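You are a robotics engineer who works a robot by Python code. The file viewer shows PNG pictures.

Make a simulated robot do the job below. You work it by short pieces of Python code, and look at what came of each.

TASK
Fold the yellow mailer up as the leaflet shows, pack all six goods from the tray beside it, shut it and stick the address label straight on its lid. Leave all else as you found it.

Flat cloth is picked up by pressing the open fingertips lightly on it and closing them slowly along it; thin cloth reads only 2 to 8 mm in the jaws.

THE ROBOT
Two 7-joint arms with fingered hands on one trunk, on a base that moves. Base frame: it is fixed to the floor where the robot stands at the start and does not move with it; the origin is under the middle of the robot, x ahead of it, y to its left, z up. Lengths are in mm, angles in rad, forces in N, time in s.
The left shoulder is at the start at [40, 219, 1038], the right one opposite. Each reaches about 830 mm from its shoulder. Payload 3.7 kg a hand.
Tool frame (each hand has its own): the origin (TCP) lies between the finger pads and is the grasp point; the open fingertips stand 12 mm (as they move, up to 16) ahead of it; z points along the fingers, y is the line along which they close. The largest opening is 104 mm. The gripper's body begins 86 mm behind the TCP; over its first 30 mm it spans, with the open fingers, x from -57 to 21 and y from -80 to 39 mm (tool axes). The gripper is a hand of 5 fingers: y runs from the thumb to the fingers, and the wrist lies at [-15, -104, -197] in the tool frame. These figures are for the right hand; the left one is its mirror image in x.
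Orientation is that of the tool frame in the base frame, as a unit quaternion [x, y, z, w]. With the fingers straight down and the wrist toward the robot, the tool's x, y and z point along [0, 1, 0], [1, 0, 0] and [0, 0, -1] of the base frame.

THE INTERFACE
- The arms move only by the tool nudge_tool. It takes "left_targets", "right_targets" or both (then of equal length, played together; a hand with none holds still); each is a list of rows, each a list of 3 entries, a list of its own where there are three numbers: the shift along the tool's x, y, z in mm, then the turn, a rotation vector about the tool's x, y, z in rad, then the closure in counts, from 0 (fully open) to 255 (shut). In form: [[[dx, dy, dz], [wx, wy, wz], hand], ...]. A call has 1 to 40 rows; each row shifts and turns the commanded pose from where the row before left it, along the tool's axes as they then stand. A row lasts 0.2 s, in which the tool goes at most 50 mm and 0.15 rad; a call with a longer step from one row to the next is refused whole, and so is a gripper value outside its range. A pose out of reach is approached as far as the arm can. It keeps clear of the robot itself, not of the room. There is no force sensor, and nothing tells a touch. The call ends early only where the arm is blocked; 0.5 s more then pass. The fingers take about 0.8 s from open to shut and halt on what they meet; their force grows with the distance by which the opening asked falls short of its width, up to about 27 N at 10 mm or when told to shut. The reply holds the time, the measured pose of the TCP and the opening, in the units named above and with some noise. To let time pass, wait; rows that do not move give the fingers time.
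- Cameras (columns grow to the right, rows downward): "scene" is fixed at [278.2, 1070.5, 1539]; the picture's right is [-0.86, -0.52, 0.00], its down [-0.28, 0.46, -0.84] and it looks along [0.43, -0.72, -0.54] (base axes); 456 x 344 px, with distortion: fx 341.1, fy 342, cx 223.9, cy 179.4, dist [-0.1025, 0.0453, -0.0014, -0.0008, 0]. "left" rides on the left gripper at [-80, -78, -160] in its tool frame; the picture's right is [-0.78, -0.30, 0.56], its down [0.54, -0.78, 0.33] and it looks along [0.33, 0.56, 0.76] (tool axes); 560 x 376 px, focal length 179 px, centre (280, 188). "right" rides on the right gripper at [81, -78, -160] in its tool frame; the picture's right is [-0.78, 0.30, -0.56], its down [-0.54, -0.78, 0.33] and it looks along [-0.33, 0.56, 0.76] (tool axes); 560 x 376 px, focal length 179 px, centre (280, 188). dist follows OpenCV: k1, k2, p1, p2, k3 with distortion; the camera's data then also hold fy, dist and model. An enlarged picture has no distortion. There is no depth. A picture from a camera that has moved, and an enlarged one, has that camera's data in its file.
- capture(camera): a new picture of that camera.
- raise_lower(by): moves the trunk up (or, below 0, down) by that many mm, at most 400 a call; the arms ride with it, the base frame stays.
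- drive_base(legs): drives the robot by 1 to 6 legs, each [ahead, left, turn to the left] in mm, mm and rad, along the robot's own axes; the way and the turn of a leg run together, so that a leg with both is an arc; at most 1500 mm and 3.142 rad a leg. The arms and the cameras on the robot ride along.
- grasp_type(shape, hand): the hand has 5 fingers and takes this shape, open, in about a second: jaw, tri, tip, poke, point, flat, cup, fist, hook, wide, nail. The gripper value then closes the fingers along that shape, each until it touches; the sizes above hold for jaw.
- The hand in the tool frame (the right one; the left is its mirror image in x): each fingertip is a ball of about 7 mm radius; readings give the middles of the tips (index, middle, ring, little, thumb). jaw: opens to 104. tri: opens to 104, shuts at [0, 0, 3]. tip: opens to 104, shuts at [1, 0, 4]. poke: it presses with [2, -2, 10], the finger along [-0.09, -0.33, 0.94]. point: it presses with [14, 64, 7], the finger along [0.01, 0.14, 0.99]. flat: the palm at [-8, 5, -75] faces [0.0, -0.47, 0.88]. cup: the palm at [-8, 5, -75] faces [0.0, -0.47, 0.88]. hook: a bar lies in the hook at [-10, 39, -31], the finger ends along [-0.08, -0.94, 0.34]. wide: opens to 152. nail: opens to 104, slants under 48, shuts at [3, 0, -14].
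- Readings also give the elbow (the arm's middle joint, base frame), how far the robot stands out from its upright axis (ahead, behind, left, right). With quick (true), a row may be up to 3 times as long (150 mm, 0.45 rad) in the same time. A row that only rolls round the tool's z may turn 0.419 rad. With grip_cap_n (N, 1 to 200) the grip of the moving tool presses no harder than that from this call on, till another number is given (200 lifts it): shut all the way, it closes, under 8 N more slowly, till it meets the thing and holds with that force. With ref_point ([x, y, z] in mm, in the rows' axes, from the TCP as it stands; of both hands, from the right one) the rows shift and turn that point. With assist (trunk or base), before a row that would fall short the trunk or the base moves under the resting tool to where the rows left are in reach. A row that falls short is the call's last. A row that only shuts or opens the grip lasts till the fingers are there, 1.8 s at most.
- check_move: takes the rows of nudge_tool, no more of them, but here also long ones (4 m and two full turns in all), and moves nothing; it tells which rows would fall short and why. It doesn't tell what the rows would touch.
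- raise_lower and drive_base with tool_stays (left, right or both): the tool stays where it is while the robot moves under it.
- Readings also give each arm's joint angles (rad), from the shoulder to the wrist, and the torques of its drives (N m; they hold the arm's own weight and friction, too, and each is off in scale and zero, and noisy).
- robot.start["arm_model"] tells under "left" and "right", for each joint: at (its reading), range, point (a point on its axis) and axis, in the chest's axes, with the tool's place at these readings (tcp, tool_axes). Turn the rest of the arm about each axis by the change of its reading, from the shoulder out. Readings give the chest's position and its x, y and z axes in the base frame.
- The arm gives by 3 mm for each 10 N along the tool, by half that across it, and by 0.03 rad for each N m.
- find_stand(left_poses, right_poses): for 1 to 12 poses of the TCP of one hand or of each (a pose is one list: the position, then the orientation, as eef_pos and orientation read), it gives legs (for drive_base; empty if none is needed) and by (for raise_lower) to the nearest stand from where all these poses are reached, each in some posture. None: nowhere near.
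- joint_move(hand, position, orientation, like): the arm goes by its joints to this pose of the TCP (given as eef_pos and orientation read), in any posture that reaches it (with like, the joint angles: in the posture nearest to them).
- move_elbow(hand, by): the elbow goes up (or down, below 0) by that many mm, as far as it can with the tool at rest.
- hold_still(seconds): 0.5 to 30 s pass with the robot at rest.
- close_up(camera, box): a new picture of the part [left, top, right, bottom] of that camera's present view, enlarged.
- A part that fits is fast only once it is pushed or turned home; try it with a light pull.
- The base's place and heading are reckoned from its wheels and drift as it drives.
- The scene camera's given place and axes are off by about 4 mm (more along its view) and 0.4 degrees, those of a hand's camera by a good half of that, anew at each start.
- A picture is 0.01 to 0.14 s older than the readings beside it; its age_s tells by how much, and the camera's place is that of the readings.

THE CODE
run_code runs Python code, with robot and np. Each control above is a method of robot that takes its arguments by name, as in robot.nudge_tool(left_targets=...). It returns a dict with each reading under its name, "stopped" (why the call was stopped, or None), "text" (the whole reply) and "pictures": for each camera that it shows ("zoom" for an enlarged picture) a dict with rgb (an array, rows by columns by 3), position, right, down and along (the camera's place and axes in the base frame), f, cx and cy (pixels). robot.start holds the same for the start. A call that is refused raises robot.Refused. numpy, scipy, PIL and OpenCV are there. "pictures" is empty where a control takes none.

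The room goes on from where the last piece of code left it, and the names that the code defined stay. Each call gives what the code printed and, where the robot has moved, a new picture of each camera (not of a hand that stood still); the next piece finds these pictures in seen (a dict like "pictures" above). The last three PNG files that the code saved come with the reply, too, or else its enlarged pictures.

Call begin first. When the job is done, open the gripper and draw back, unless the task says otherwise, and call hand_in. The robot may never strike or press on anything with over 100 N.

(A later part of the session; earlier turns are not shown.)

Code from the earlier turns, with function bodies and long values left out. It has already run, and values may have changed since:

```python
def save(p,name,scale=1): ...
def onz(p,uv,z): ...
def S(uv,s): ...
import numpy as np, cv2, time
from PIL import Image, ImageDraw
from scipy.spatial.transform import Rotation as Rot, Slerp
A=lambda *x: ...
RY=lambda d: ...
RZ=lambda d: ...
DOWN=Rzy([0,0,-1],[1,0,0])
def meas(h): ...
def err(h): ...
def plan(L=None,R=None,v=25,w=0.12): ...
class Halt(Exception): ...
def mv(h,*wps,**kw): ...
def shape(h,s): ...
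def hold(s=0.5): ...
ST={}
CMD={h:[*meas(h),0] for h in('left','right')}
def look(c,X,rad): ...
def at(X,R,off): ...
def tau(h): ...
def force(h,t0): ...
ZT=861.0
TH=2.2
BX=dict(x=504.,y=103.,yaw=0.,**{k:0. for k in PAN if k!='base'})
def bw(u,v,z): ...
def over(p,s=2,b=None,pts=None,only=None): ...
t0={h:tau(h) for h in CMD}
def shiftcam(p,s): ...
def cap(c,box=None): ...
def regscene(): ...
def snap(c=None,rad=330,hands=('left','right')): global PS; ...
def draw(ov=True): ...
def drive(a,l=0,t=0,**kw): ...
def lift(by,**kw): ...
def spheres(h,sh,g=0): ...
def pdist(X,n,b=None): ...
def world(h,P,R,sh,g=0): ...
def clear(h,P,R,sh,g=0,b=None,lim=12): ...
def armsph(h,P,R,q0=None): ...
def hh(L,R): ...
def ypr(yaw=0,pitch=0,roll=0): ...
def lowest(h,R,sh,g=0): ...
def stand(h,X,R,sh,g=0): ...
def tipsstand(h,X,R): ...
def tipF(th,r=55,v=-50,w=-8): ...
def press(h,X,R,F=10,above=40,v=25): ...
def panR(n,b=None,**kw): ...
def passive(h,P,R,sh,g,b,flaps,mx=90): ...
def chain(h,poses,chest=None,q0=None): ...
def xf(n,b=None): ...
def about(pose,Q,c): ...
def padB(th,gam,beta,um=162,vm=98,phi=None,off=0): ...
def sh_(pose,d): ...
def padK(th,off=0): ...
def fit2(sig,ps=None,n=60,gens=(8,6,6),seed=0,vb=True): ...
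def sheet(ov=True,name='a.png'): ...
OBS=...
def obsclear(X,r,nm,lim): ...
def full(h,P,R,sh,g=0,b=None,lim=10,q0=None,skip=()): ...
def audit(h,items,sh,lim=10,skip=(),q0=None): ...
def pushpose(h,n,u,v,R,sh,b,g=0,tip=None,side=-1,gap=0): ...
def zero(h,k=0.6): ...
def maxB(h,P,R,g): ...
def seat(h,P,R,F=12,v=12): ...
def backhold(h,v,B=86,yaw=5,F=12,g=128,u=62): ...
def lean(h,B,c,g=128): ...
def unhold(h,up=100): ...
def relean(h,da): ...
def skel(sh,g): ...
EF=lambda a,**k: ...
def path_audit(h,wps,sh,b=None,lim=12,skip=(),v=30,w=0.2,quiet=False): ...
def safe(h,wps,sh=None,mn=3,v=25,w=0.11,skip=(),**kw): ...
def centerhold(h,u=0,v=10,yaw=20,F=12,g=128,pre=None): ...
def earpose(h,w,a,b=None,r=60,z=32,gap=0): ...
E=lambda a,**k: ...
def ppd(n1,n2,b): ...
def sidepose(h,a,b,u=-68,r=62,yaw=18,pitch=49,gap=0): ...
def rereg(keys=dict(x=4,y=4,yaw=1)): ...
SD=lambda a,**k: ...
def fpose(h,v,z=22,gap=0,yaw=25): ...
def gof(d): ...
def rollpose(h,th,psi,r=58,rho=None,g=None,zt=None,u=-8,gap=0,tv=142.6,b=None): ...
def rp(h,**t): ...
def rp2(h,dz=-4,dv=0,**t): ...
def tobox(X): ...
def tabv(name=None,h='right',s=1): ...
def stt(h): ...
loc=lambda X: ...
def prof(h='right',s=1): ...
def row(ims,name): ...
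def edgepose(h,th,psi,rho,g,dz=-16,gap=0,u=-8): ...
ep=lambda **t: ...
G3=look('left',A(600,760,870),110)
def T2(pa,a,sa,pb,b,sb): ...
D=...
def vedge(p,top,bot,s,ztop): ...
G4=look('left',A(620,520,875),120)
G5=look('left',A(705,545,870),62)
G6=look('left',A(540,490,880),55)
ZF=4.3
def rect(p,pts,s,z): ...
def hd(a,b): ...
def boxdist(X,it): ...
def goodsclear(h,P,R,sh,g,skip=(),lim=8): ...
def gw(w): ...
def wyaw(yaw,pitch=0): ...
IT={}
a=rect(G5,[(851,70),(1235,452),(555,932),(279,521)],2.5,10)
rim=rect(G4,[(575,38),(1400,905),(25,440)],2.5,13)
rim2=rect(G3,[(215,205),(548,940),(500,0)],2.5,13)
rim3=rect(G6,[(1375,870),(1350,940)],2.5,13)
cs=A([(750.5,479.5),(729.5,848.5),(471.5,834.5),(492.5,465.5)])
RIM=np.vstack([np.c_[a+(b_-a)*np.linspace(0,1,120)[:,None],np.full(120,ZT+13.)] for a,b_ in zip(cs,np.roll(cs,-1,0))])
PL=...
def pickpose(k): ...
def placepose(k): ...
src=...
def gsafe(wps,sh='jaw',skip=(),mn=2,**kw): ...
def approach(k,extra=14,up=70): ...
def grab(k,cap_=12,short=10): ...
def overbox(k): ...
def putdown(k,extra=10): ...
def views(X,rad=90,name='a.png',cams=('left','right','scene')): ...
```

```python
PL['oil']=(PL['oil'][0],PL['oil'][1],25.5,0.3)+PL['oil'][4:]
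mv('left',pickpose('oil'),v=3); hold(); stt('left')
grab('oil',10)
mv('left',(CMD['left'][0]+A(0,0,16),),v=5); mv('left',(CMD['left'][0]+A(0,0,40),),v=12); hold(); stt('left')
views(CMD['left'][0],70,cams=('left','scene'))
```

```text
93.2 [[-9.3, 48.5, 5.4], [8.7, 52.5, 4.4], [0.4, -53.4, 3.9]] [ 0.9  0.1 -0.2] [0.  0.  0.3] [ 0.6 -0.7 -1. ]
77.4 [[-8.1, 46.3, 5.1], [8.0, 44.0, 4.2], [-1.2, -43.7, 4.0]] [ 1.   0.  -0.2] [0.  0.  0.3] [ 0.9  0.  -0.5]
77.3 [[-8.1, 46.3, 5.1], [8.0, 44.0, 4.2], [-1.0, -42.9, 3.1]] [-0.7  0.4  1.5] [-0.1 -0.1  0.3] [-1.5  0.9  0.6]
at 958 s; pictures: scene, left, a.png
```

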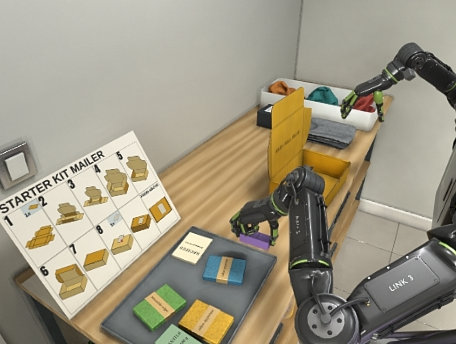

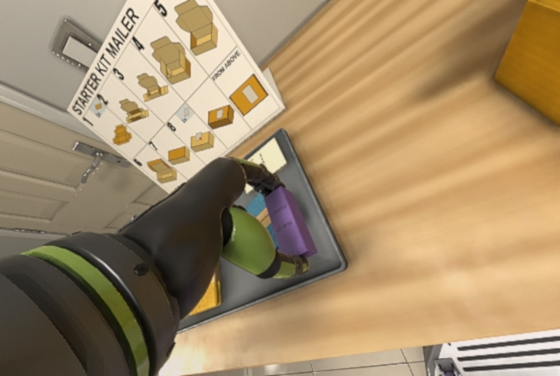

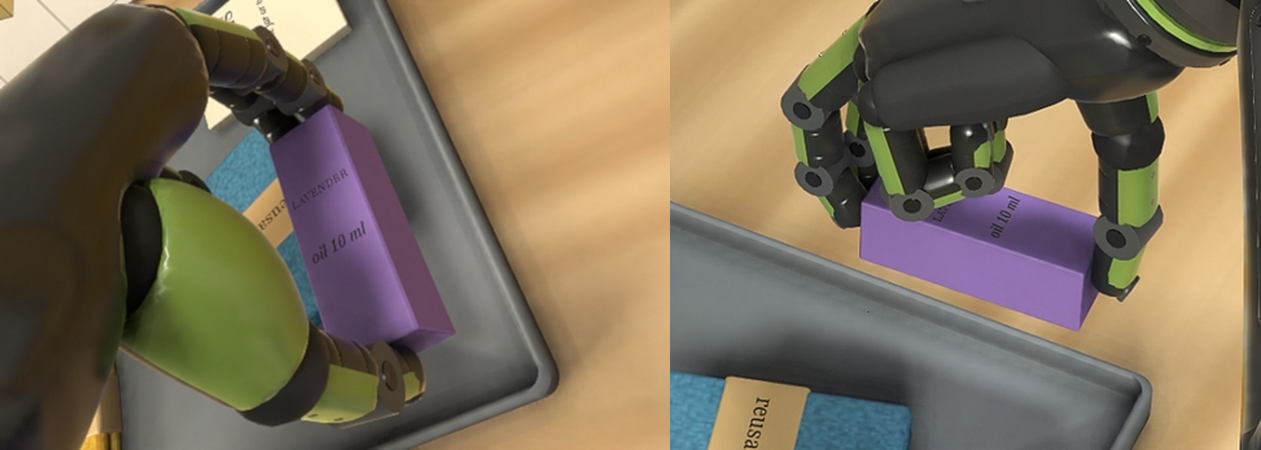

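```python
safe('right',[(A(440,-190,1060),ypr(35,0),0)],v=25); zero('right')
P,R=placepose('oil'); print(hh((P+A(0,0,130),R,'jaw',60),(*meas('right'),'jaw',0)))
overbox('oil'); 
snap(rad=400); fit2(dict(x=2,y=2,yaw=.7),ps=[PS['left'],PS['right']])
putdown('oil')
views(bw(-20,-40,20),110)
```

```text
right path: ikerr 0.000 margin 0.31 {}
(141, 'middle1', 'index3')
left path: ikerr 0.000 margin 0.19 {}
{'x': 522.9, 'y': 101.6, 'yaw': -2.8}
left path: ikerr 0.000 margin 0.24 {'iR': (12, 'middle1')}
down 0 [-0.7  0.2  2.3]
at 978 s; pictures: scene, right, left, a.png
```

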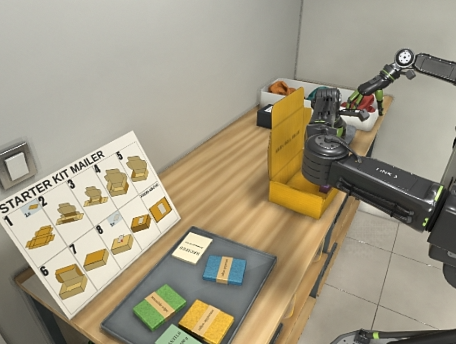

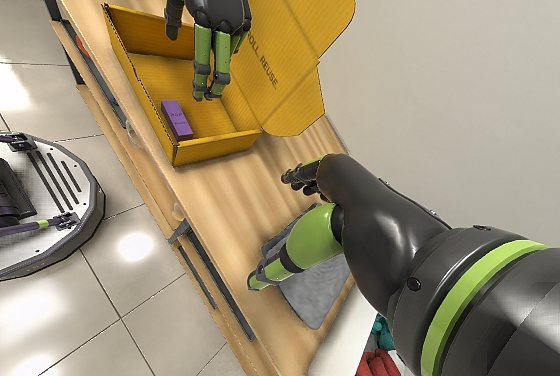

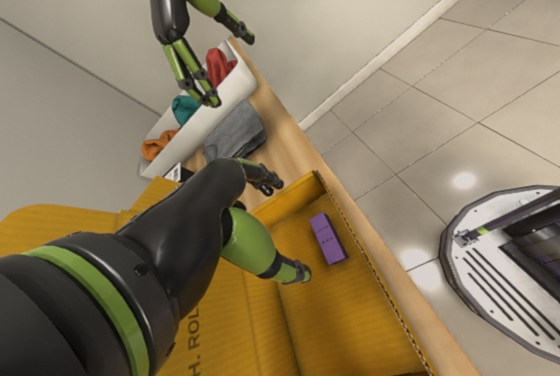

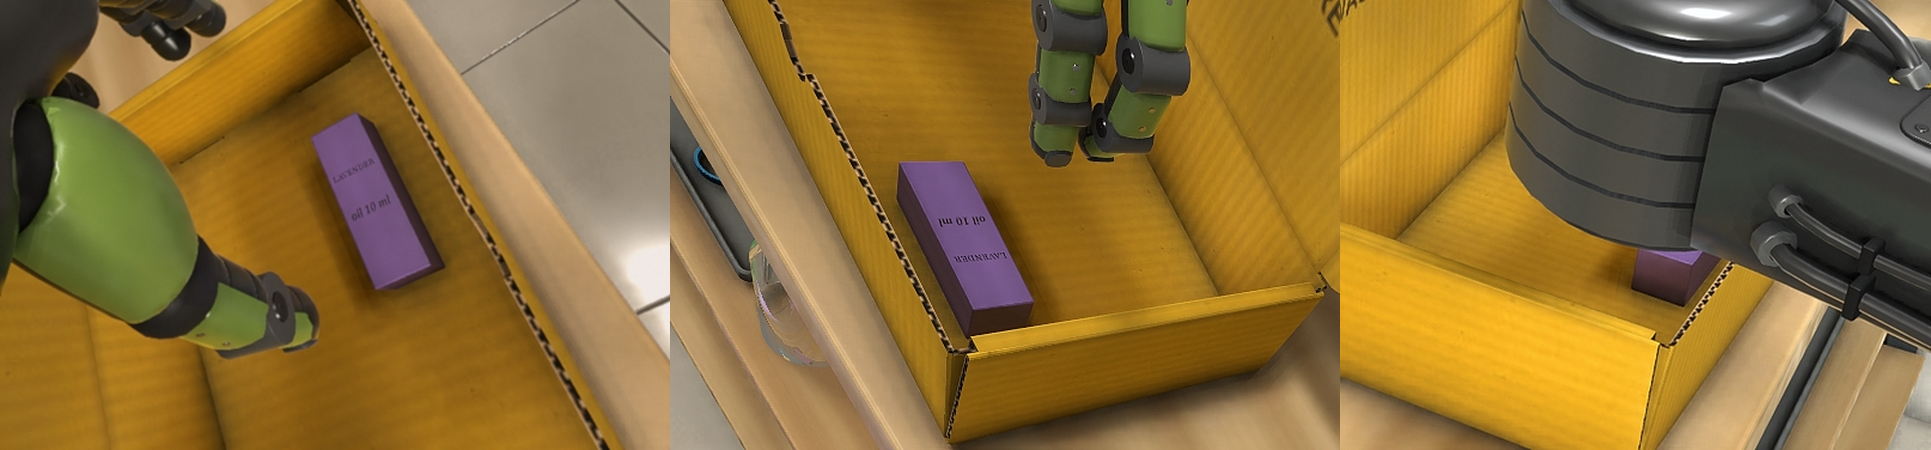

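```python
for k in PL: PL[k]=PL[k][:3]+(0.3,)+PL[k][4:]
def totray(k):
    P,R=pickpose(k); c=CMD['left'][0]
    safe('left',[(A(min(c[0],520),330,ZT+150),Rot.concatenate([CMD['left'][1],R]).mean(),gw(PL[k][1]+14)),(A(P[0],P[1],ZT+130),R)],sh='jaw',v=28,w=0.13)
totray('soap'); approach('soap')
views(A(*IT['soap']['c'],885),70,cams=('left','scene'))
```

```text
left path: ikerr 0.000 margin 0.34 {}
left path: ikerr 0.000 margin 0.93 {}
96.7 [[-8.8, 55.1, 4.2], [8.8, 54.7, 4.6], [-0.2, -56.0, 3.3]] [ 0.3  1.4 -0.2] [ 0.1 -0.2 -0.1] [ 2.1 -0.1 -2.5]
at 989 s; pictures: scene, left, a.png
```

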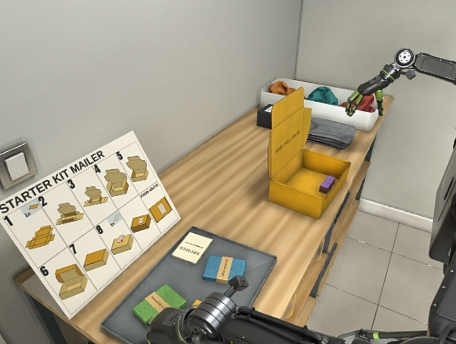

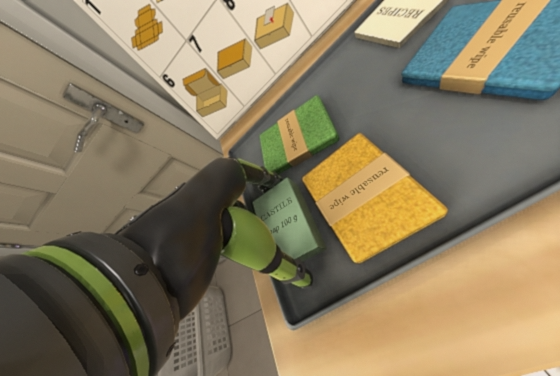

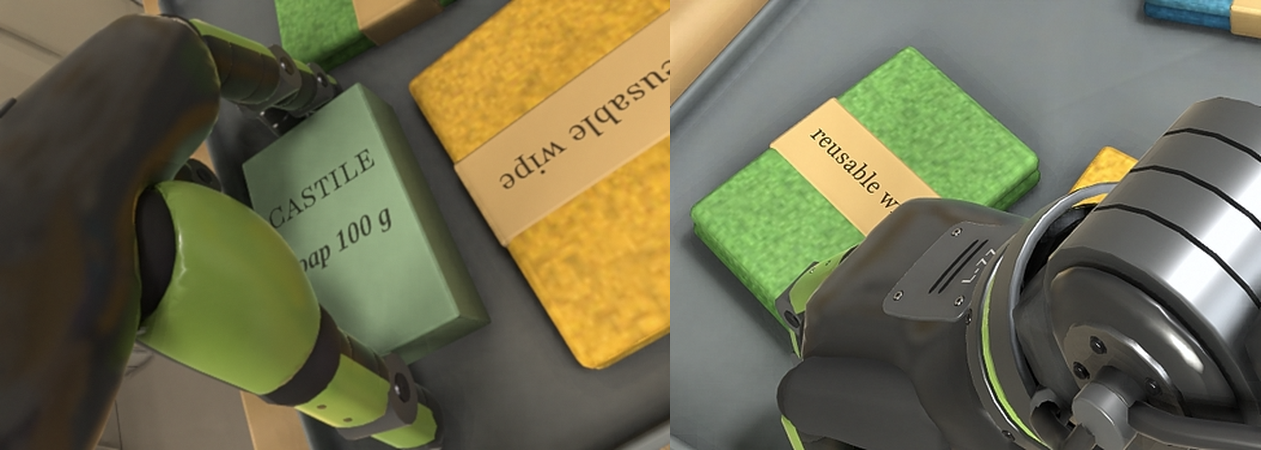

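```python
def liftcheck(k):
    mv('left',(CMD['left'][0]+A(0,0,16),),v=5); mv('left',(CMD['left'][0]+A(0,0,30),),v=12); hold(); stt('left')
    if abs(ST['left_width']-PL[k][1])>5: raise Halt('grip?')
grab('soap',14); liftcheck('soap')
views(CMD['left'][0],70,'b.png',cams=('left','scene'))
overbox('soap'); stt('left')
putdown('soap')
views(bw(0,-40,20),110)
```

```text
79.8 [[-8.9, 46.6, 5.4], [8.9, 46.8, 4.2], [-0.3, -45.2, 3.3]] [ 0.4  1.4 -0.3] [ 0.1 -0.2 -0. ] [ 1.4 -0.1 -1.7]
80.2 [[-8.9, 46.6, 5.4], [8.9, 46.8, 4.2], [-0.3, -45.2, 3.3]] [ 1.7 -0.3 -1.2] [ 0.1 -0.2 -0. ] [-1.7  0.1 -0.9]
left path: ikerr 0.001 margin 0.12 {'wL': (10, 'little2')}
77.8 [[-8.6, 47.1, 4.0], [10.0, 46.0, 4.2], [-0.3, -45.2, 3.3]] [ 1.2 -0.5 -1.1] [ 0.1 -0.   0.1] [  2.4  -2.1 -10.4]
left path: ikerr 0.000 margin 0.13 {'iR': (12, 'middle1')}
down -3 [ 2.  -0.3  4.7]
at 1016 s; pictures: scene, left, b.png, a.png
```

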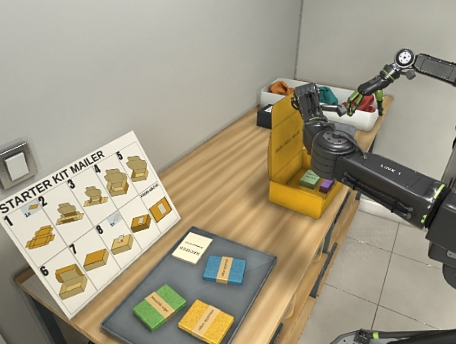

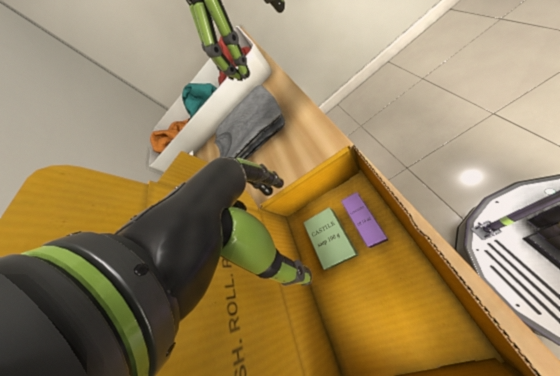

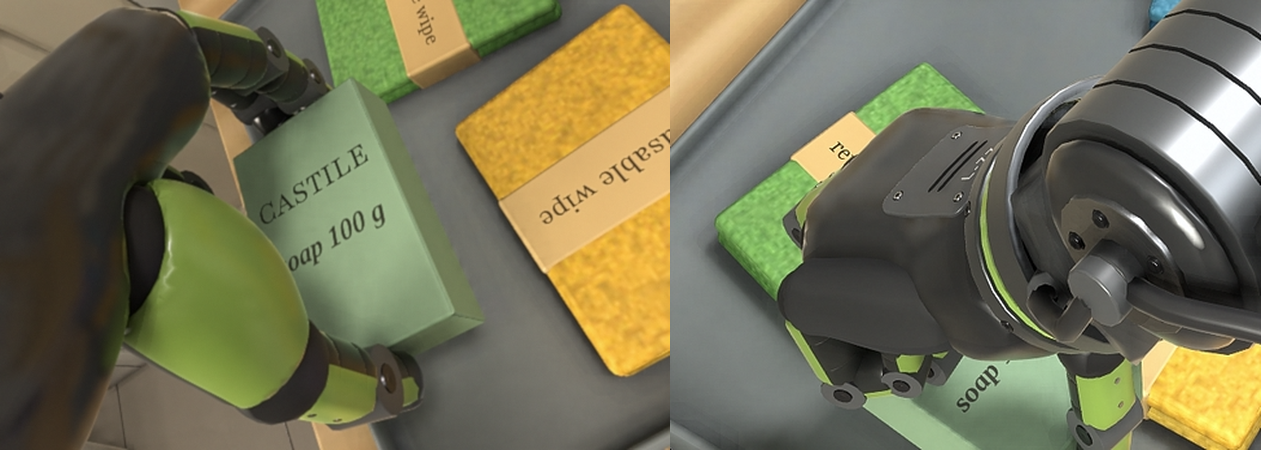

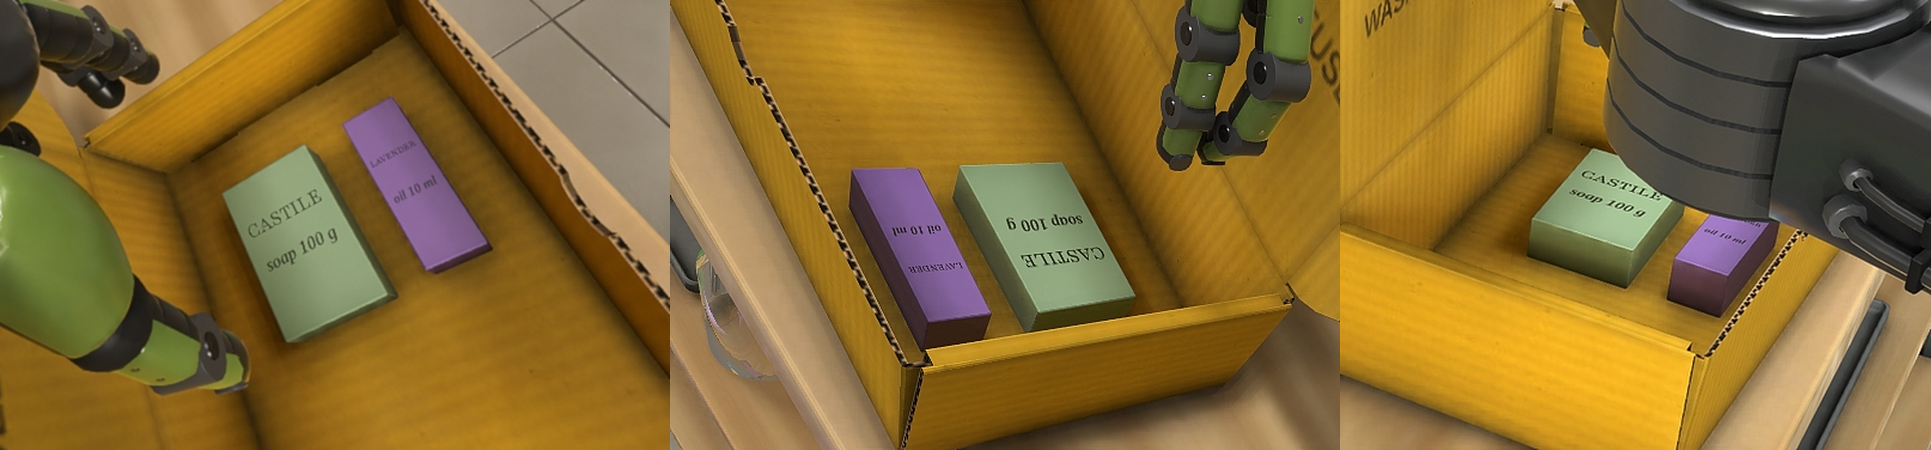

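```python
for k in('yellow','green','blue'): PL[k]=PL[k][:4]+(2,57)+PL[k][6:]
P,R=placepose('yellow'); print(goodsclear('left',P,R,'jaw',gw(84.5),skip=('yellow',)),clear('left',P,R,'jaw',gw(84.5)))
totray('yellow'); approach('yellow')
views(A(*IT['yellow']['c'],880),80,cams=('left','scene'))
```

```text
{'soap': (-3.7, 'middle2')} {'base': (1.7, 'middle3'), 'iL': (10.9, 'thumb2'), 'table': (3.9, 'middle3')}
left path: ikerr 0.000 margin 0.26 {}
left path: ikerr 0.000 margin 0.33 {}
89.5 [[-9.5, 51.6, 3.9], [9.3, 52.8, 4.0], [0.3, -52.3, 2.6]] [-0.4 -0.2 -1.4] [-0.3  0.3  0.2] [ 0.8 -0.2  1.1]
at 1027 s; pictures: scene, left, a.png
```

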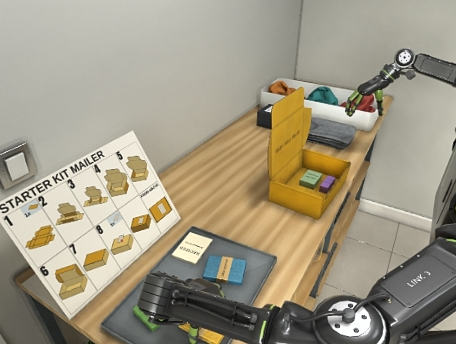

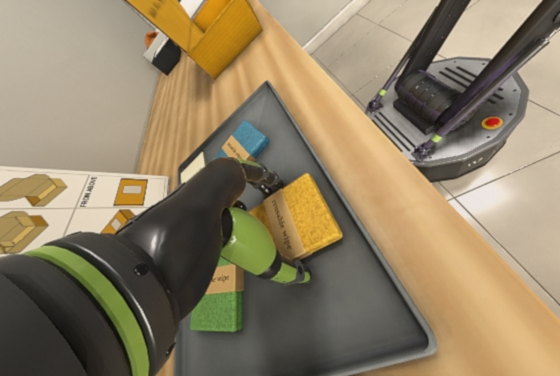

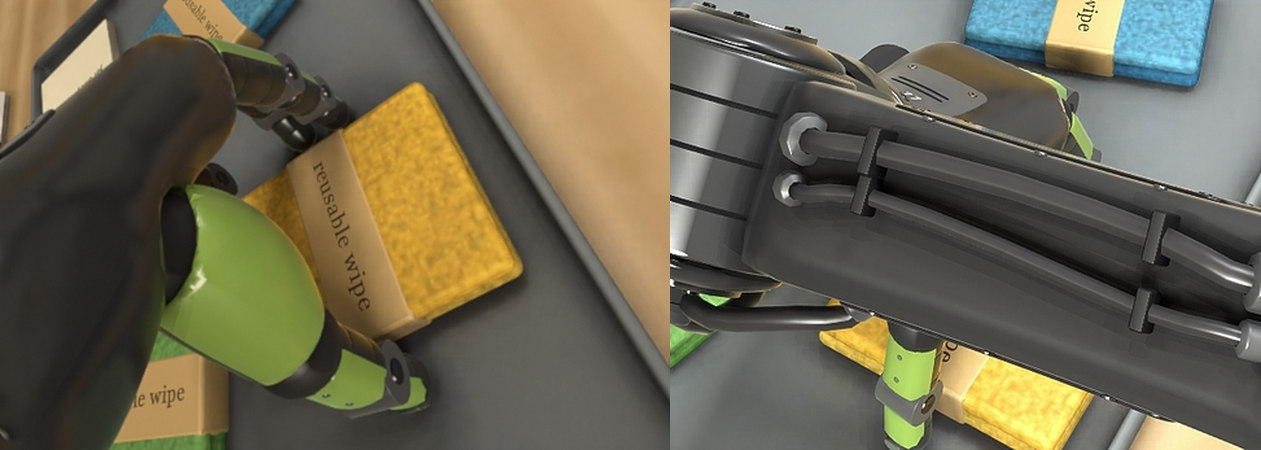

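```python
grab('yellow',12); liftcheck('yellow')
views(CMD['left'][0],80,'b.png',cams=('left','scene'))
P,R=placepose('yellow'); X,r,nm=world('left',P,R,'jaw',gw(84.5)); d=boxdist(X,IT['soap'])-r; i=d.argmin(); print(tobox(X[i]).round(1),r[i],IT['soap'],tobox(A(*IT['soap']['c'],ZT)),tobox(P))
p=look('right',bw(0,-40,20),100); pts=[bw(20+a*26.8,-46+b_*40.3,25) for a in(-1,1) for b_ in(-1,1)]; over(p,2,only=['base'],pts=pts).save('a.png')
```

```text
72.0 [[-8.8, 42.9, 3.5], [8.2, 44.1, 4.1], [0.1, -43.3, 3.2]] [-0.4 -0.1 -1.6] [-0.3  0.3  0.2] [-0.5  0.4  1.3]
71.5 [[-9.6, 43.6, 3.4], [8.9, 43.7, 3.6], [-1.7, -43.0, 2.7]] [-0.2 -0.4 -0.4] [-0.3  0.3  0.2] [-0.6  1.6  1.5]
[12.7 -3.  28. ] 7.5 {'c': array([540.615,  54.722]), 'hd': 87.19237374346585, 's': (np.float64(80.74390229527968), np.float64(53.57793810694534), 23), 'z': 2.2} [ 20. -46.   0.] [ 1.7 57.  14.9]
at 1031 s; pictures: scene, left, b.png, a.png
```

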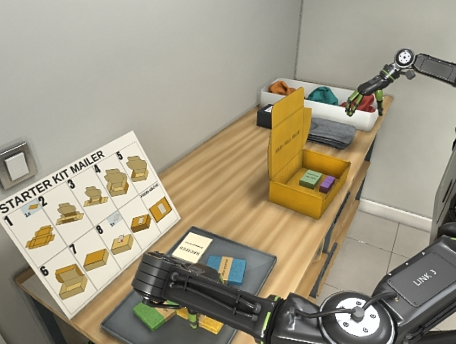

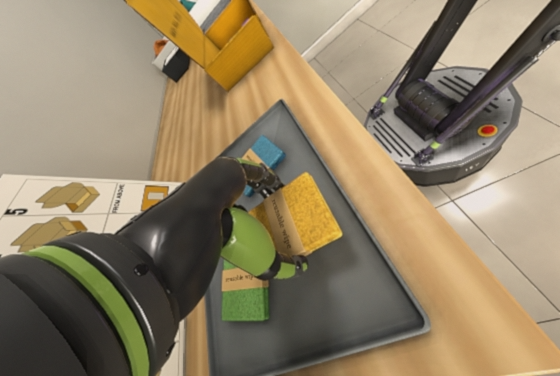

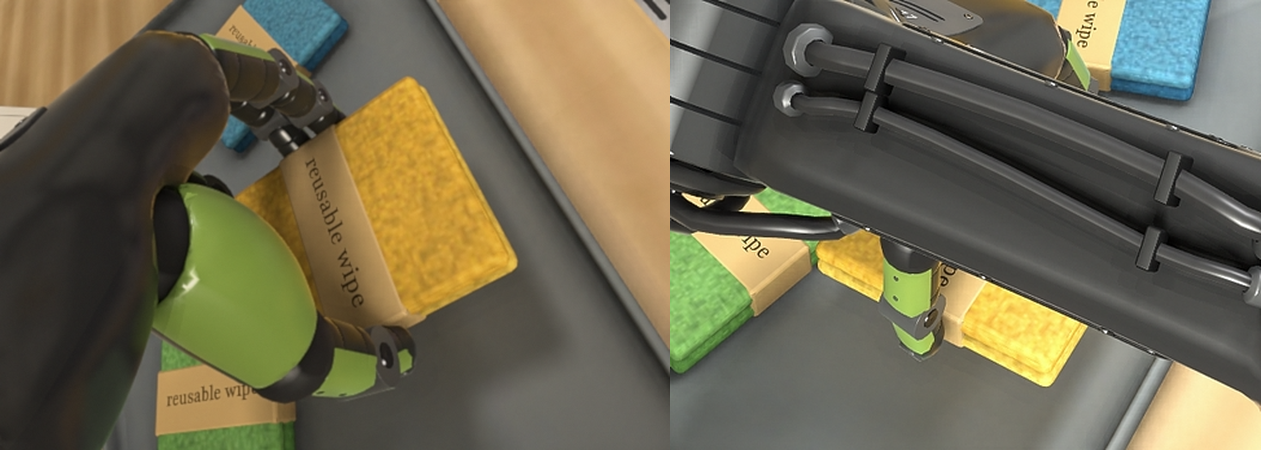

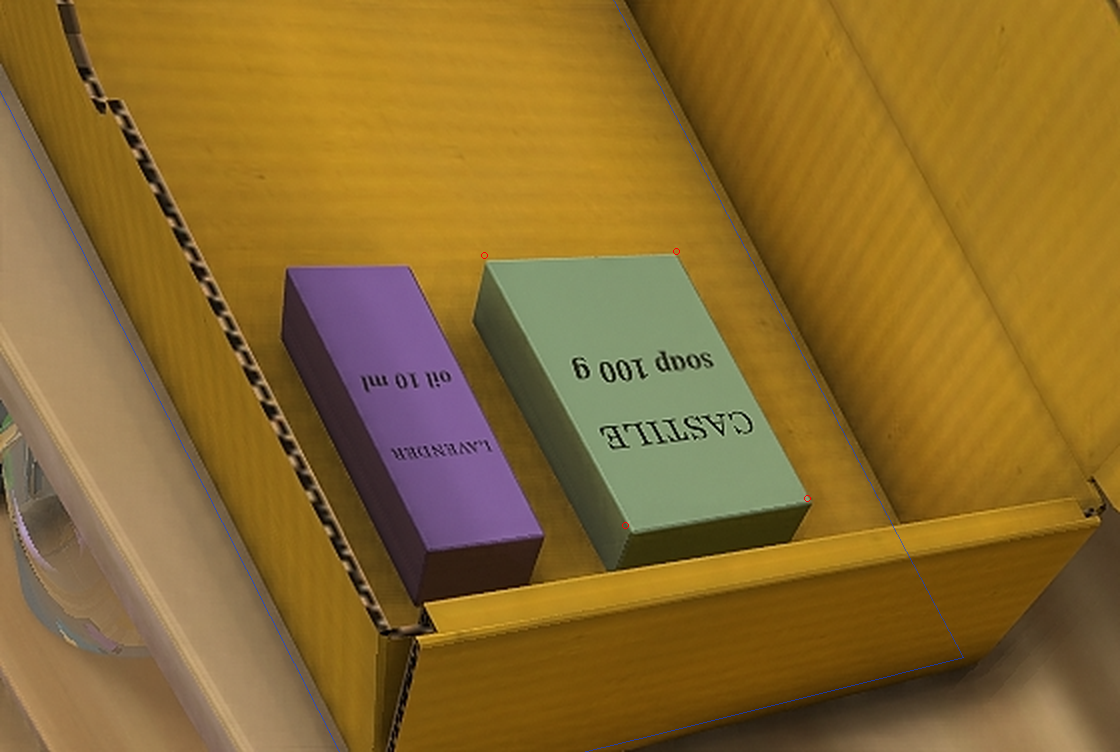

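```python
for k in('yellow','green','blue'): PL[k]=PL[k][:4]+(2,61.5)+PL[k][6:]
overbox('yellow'); putdown('yellow',extra=6)
views(bw(0,20,20),120,'a.png')
totray('green'); approach('green')
views(A(*IT['green']['c'],880),80,'b.png',cams=('left','scene'))
```

```text
left path: ikerr 0.000 margin 0.29 {}
left path: ikerr 0.000 margin 0.53 {'sL': (8, 'thumb1'), 'iL': (8, 'thumb1'), 'wL': (9, 'fore')}
down -3 [ 1.3 -2.4  2.1]
left path: ikerr 0.000 margin 0.55 {}
left path: ikerr 0.000 margin 0.88 {}
86.6 [[-9.1, 50.9, 5.0], [9.6, 52.3, 3.8], [0.2, -51.8, 3.2]] [0.2 1.7 0.8] [-0.   0.  -0.1] [-1.5 -0.7  0.3]
at 1062 s; pictures: scene, left, a.png, b.png
```

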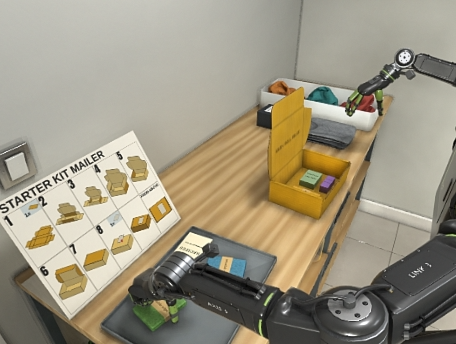

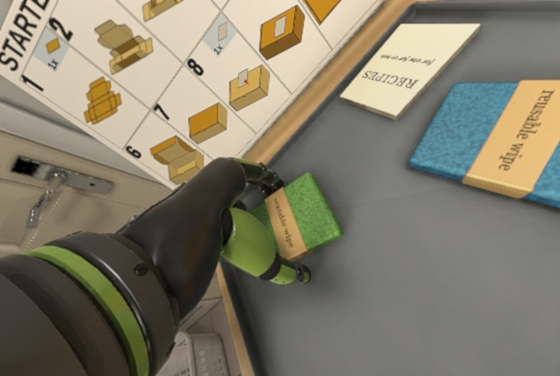

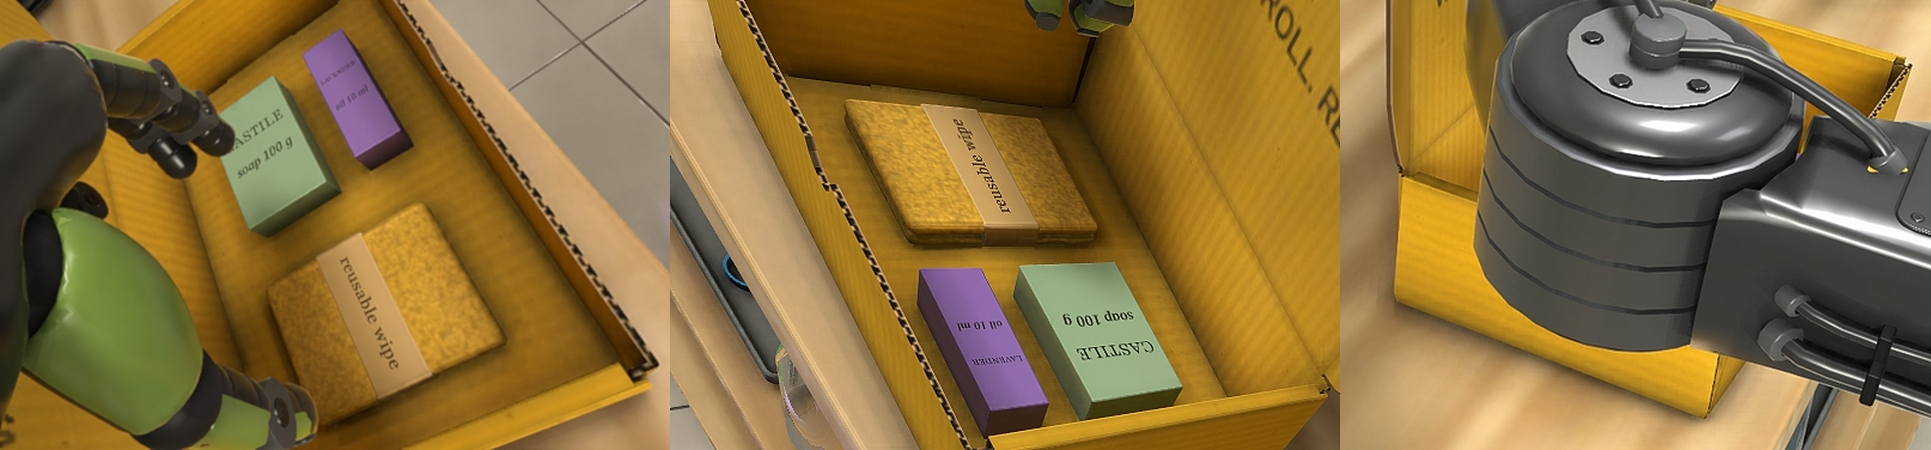

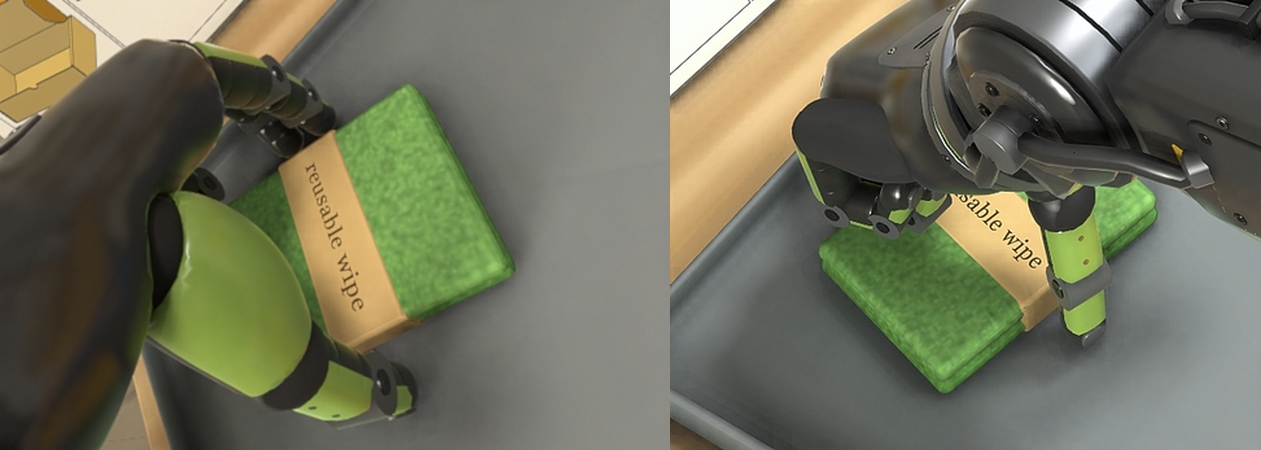

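```python
s_=open('lib14.py').read().replace('for dz in(1.5,0,-1.5,-3):','for dz in(1.5,0,-1.5,-3,-4.5,-6):'); exec(s_); open('lib14.py','w').write(s_)
grab('green',12); liftcheck('green')
overbox('green'); putdown('green',extra=8)
views(bw(0,20,20),120,'a.png',cams=('left','right'))
totray('blue'); approach('blue')
views(A(*IT['blue']['c'],880),80,'b.png',cams=('left','scene'))
```

```text
71.3 [[-9.1, 42.1, 4.2], [8.8, 42.3, 4.3], [-0.8, -43.4, 3.2]] [0.2 1.5 0.9] [-0.   0.  -0.1] [ 0.1 -0.5 -0.3]
71.4 [[-9.1, 42.1, 4.2], [8.8, 42.3, 4.3], [-0.8, -43.4, 3.2]] [-0.4  0.6  1.5] [-0.   0.  -0.1] [-4.3  0.4  2.1]
left path: ikerr 0.000 margin 0.53 {}
left path: ikerr 0.000 margin 0.53 {'sL': (10, 'thumb2'), 'iL': (10, 'thumb2'), 'wL': (12, 'fore')}
down 0 [-1.   0.7  5.3]
left path: ikerr 0.000 margin 0.63 {}
left path: ikerr 0.000 margin 0.80 {}
91.0 [[-9.0, 51.0, 3.5], [9.0, 51.0, 4.2], [-0.3, -52.3, 3.3]] [ 0.3  1.5 -0.6] [ 0.2  0.2 -0.3] [ 3.7 -0.7 -3.1]
at 1095 s; pictures: scene, left, a.png, b.png
```

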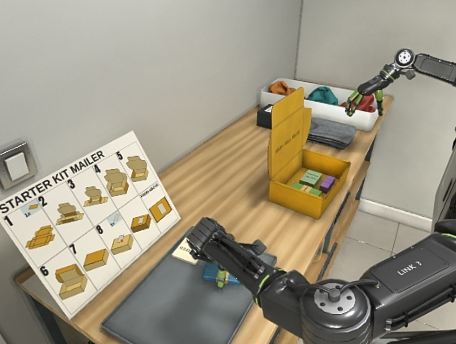

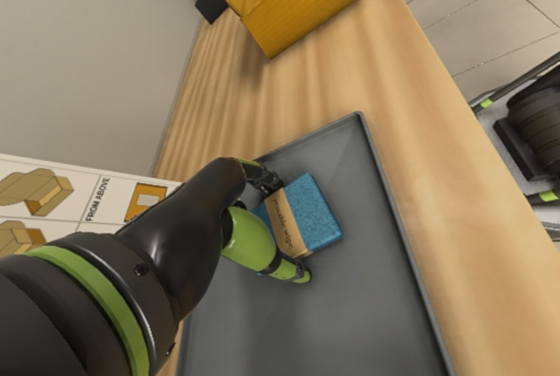

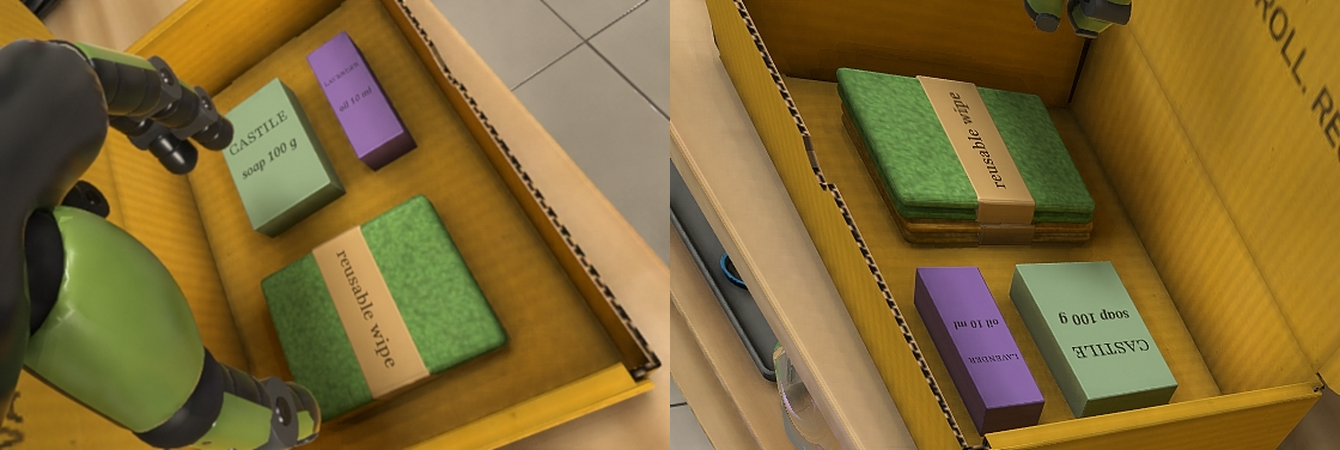

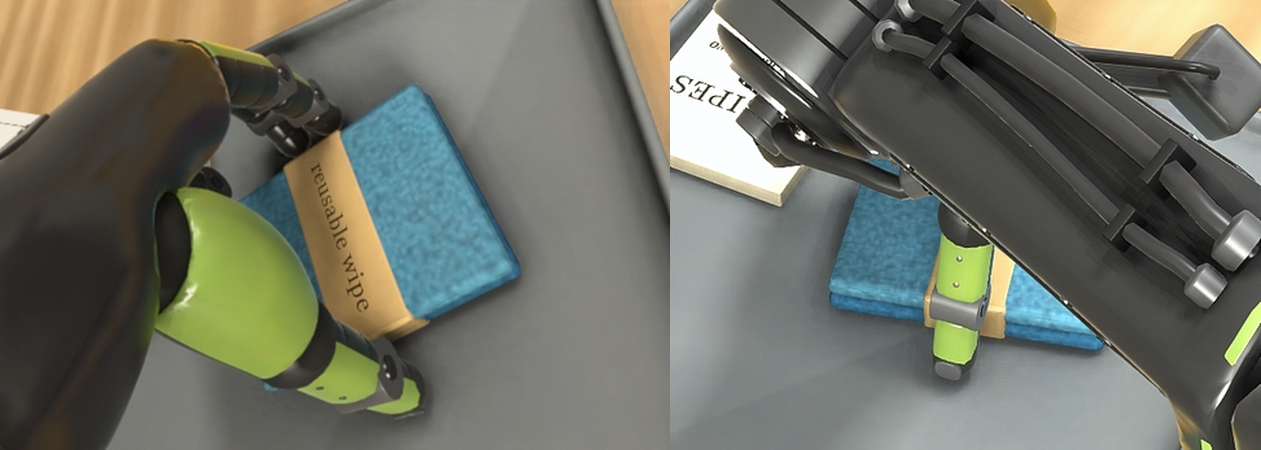

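```python
PL['blue']=PL['blue'][:6]+(TH+33,)
grab('blue',12); liftcheck('blue')
overbox('blue'); putdown('blue',extra=8)
views(bw(0,20,20),120,'a.png',cams=('left','right'))
safe('left',[(A(520,330,ZT+150),wyaw(-45),0),(A(690,560,ZT+110),wyaw(0))],sh='jaw',v=28,w=0.13); zero('left')
G7=look('left',A(712,545,870),66); save(G7,'b.png',2.5)
```

```text
73.6 [[-7.8, 40.8, 3.3], [8.5, 41.1, 4.2], [0.8, -44.3, 3.3]] [ 0.2  1.7 -0.6] [ 0.1 -0.1 -0.2] [ 2.   0.  -1.1]
73.6 [[-7.8, 40.8, 3.3], [8.5, 41.1, 4.2], [0.8, -44.3, 3.3]] [ 0.2 -0.2 -0.2] [ 0.1 -0.1 -0.2] [ 1.1 -0.1 -0.4]
left path: ikerr 0.000 margin 0.53 {}
left path: ikerr 0.000 margin 0.54 {'sL': (10, 'thumb2'), 'iL': (10, 'thumb2')}
down -3 [ 1.6 -0.8  2.7]
left path: ikerr 0.000 margin 0.52 {'wL': (10, 'little3')}
at 1123 s; pictures: scene, left, a.png, b.png
```

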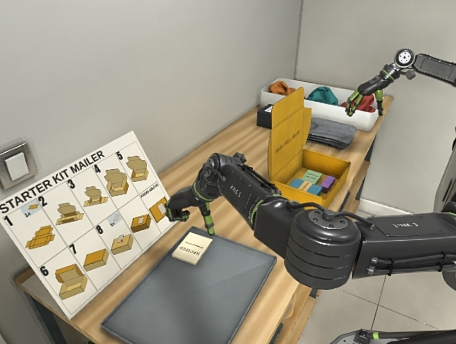

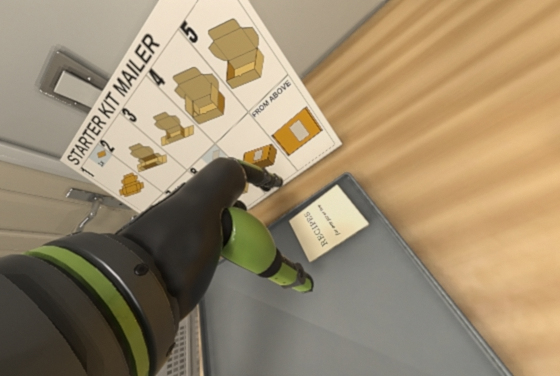

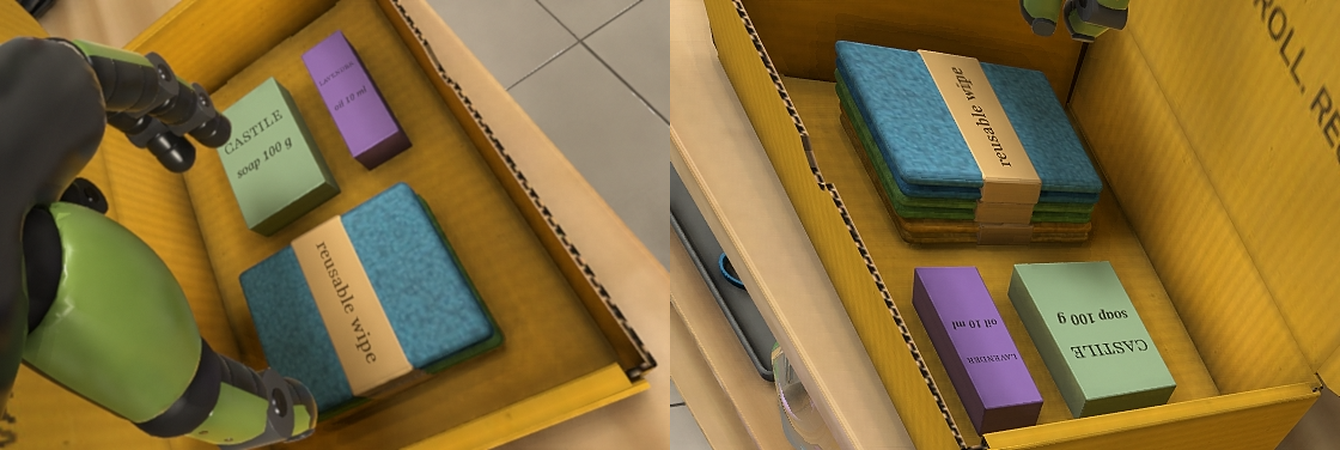

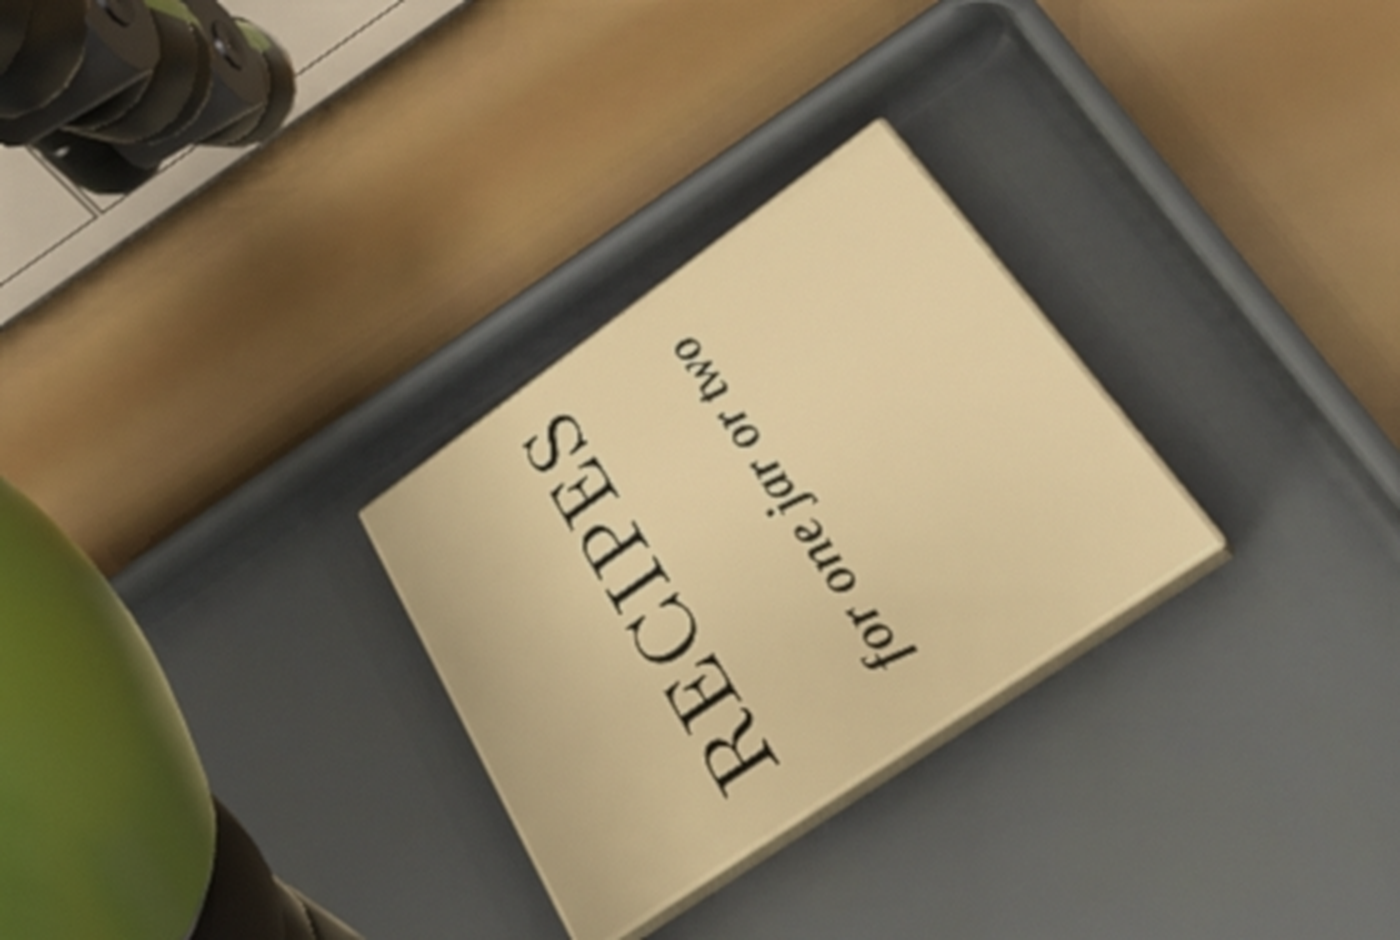

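```python
R=wyaw(6.6); c=A(*IT['book']['c'],ZT+10.3+11.5)
mv('left',(c+A(0,0,40),R,165),(c+A(0,0,8),R),v=14); zero('left'); mv('left',(c+A(0,0,5),R),v=3); hold(); t0['left']=tau('left')
for dz in(1,-1,-2.5,-4):
    mv('left',(c+A(0,0,dz),R),v=2); hold(); f=force('left',t0['left']); print(dz,f.round(1),err('left')[0].round(1))
    if f[2]>3: break
mv('left',(CMD['left'][0]+A(-16,10,0),),v=3); hold(); stt('left')
views(A(700,550,870),90,'a.png',cams=('left','scene'))
```

```text
1 [0.6 0.2 3. ] [0.9 0.  0.2]
36.2 [[-8.9, 25.7, 4.4], [8.9, 24.8, 3.8], [-0.1, -26.5, 3.6]] [1.1 0.2 0.8] [ 0.  -0.3 -0.1] [ 1.2 -0.8  4.7]
at 1132 s; pictures: scene, left, a.png
```

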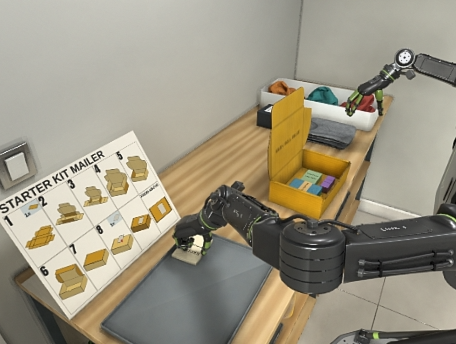

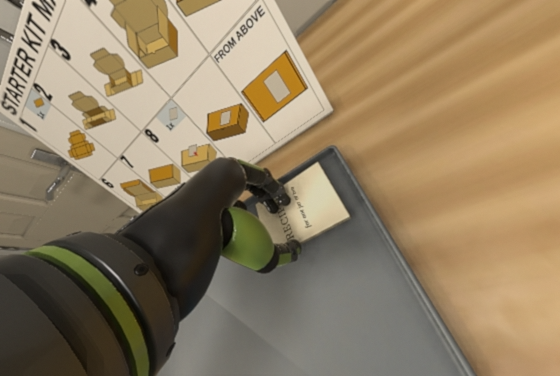

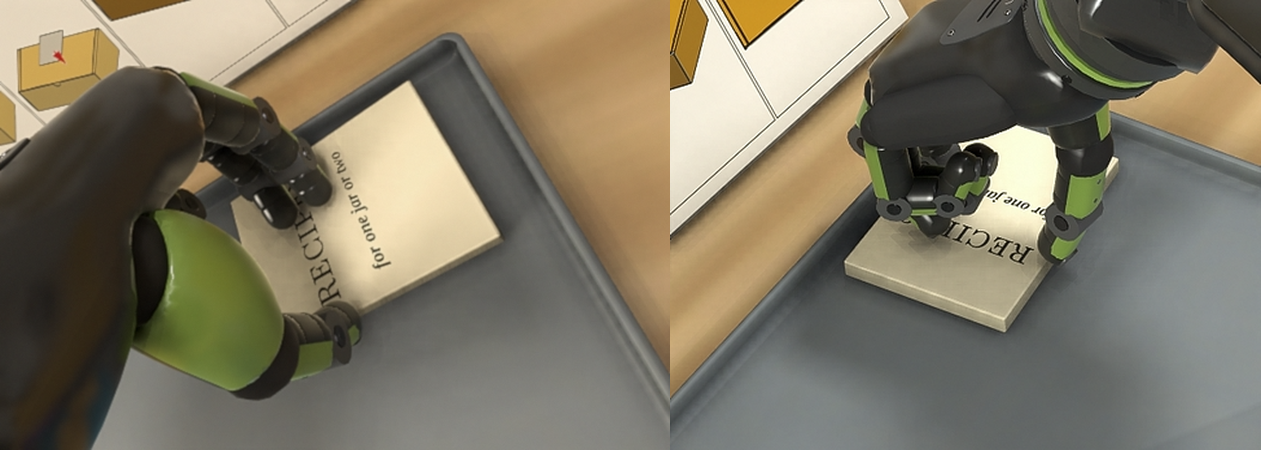

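```python
mv('left',(CMD['left'][0]+A(0,0,20),),v=6); mv('left',(A(620,545,ZT+90),wyaw(0),0),v=20); shape('left','flat'); print(ST['left_fingertips'])
R=wyaw(0,8); tp=A(ST['left_fingertips'])[1]
c=at(A(IT['book']['c'][0]+2,IT['book']['c'][1],ZT+10.3+7.5),R,tp)
X,r,nm=world('left',c,R,'flat'); print([(n,round(float((X[nm==n,2]-r[nm==n]).min()-ZT),1)) for n in np.unique(nm)]); print(full('left',c,R,'flat'))
safe('left',[(c+A(0,0,40),R),(c+A(0,0,9),R)],sh='flat',v=14); zero('left'); mv('left',(c+A(0,0,5),R),v=3); hold(); t0['left']=tau('left')
for dz in(1,-1,-2.5,-4,-6):
    mv('left',(c+A(0,0,dz),R),v=2); hold(); f=force('left',t0['left']); print(dz,f.round(1),err('left')[0].round(1))
    if f[2]>3: break
mv('left',(CMD['left'][0]+A(-16,10,0),),v=3); hold(); stt('left')
views(A(700,550,870),90,'a.png',cams=('left','scene'))
```

```text
[[-11.4, 94.1, -21.2], [11.2, 102.0, -15.2], [32.4, 90.3, -16.5], [56.6, 67.0, -27.5], [-46.4, 53.4, -45.5]]
[(np.str_('cam'), 119.1), (np.str_('index1'), 38.7), (np.str_('index2'), 26.1), (np.str_('index3'), 16.6), (np.str_('little1'), 43.0), (np.str_('little2'), 32.4), (np.str_('little3'), 23.3), (np.str_('middle1'), 37.4), (np.str_('middle2'), 25.0), (np.str_('middle3'), 12.9), (np.str_('palm'), 57.4), (np.str_('ring1'), 38.7), (np.str_('ring2'), 25.9), (np.str_('ring3'), 14.3), (np.str_('thumb1'), 45.3), (np.str_('thumb2'), 39.8), (np.str_('thumb3'), 34.8), (np.str_('wrist'), 80.4)]
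(array([ 1.538,  0.946, -1.988,  1.862,  0.541, -0.85 ,  1.452]), 6.322407385681356e-05, np.float64(0.5781000738619588), {})
left path: ikerr 0.000 margin 0.59 {}
1 [ 0.6  0.1 -0.5] [ 2.5  0.9 -0.3]
-1 [-0.4  0.7  0.1] [ 1.7 -0.2 -1.2]
-2.5 [ 1.3 -0.7 -1. ] [ 0.3  0.2 -0.5]
-4 [-1.7  0.8  1.5] [1.4 1.  0.5]
-6 [ 0.7 -0.5  0.7] [0.2 0.7 0.2]
0.0 [[-12.4, 96.4, -24.8], [10.1, 106.3, -19.9], [-40.4, 55.8, -46.6]] [-0.6  0.6 -0.6] [ 0.1 -0.  -0.1] [-0.9 -0.4  2.2]
at 1147 s; pictures: scene, left, a.png
```

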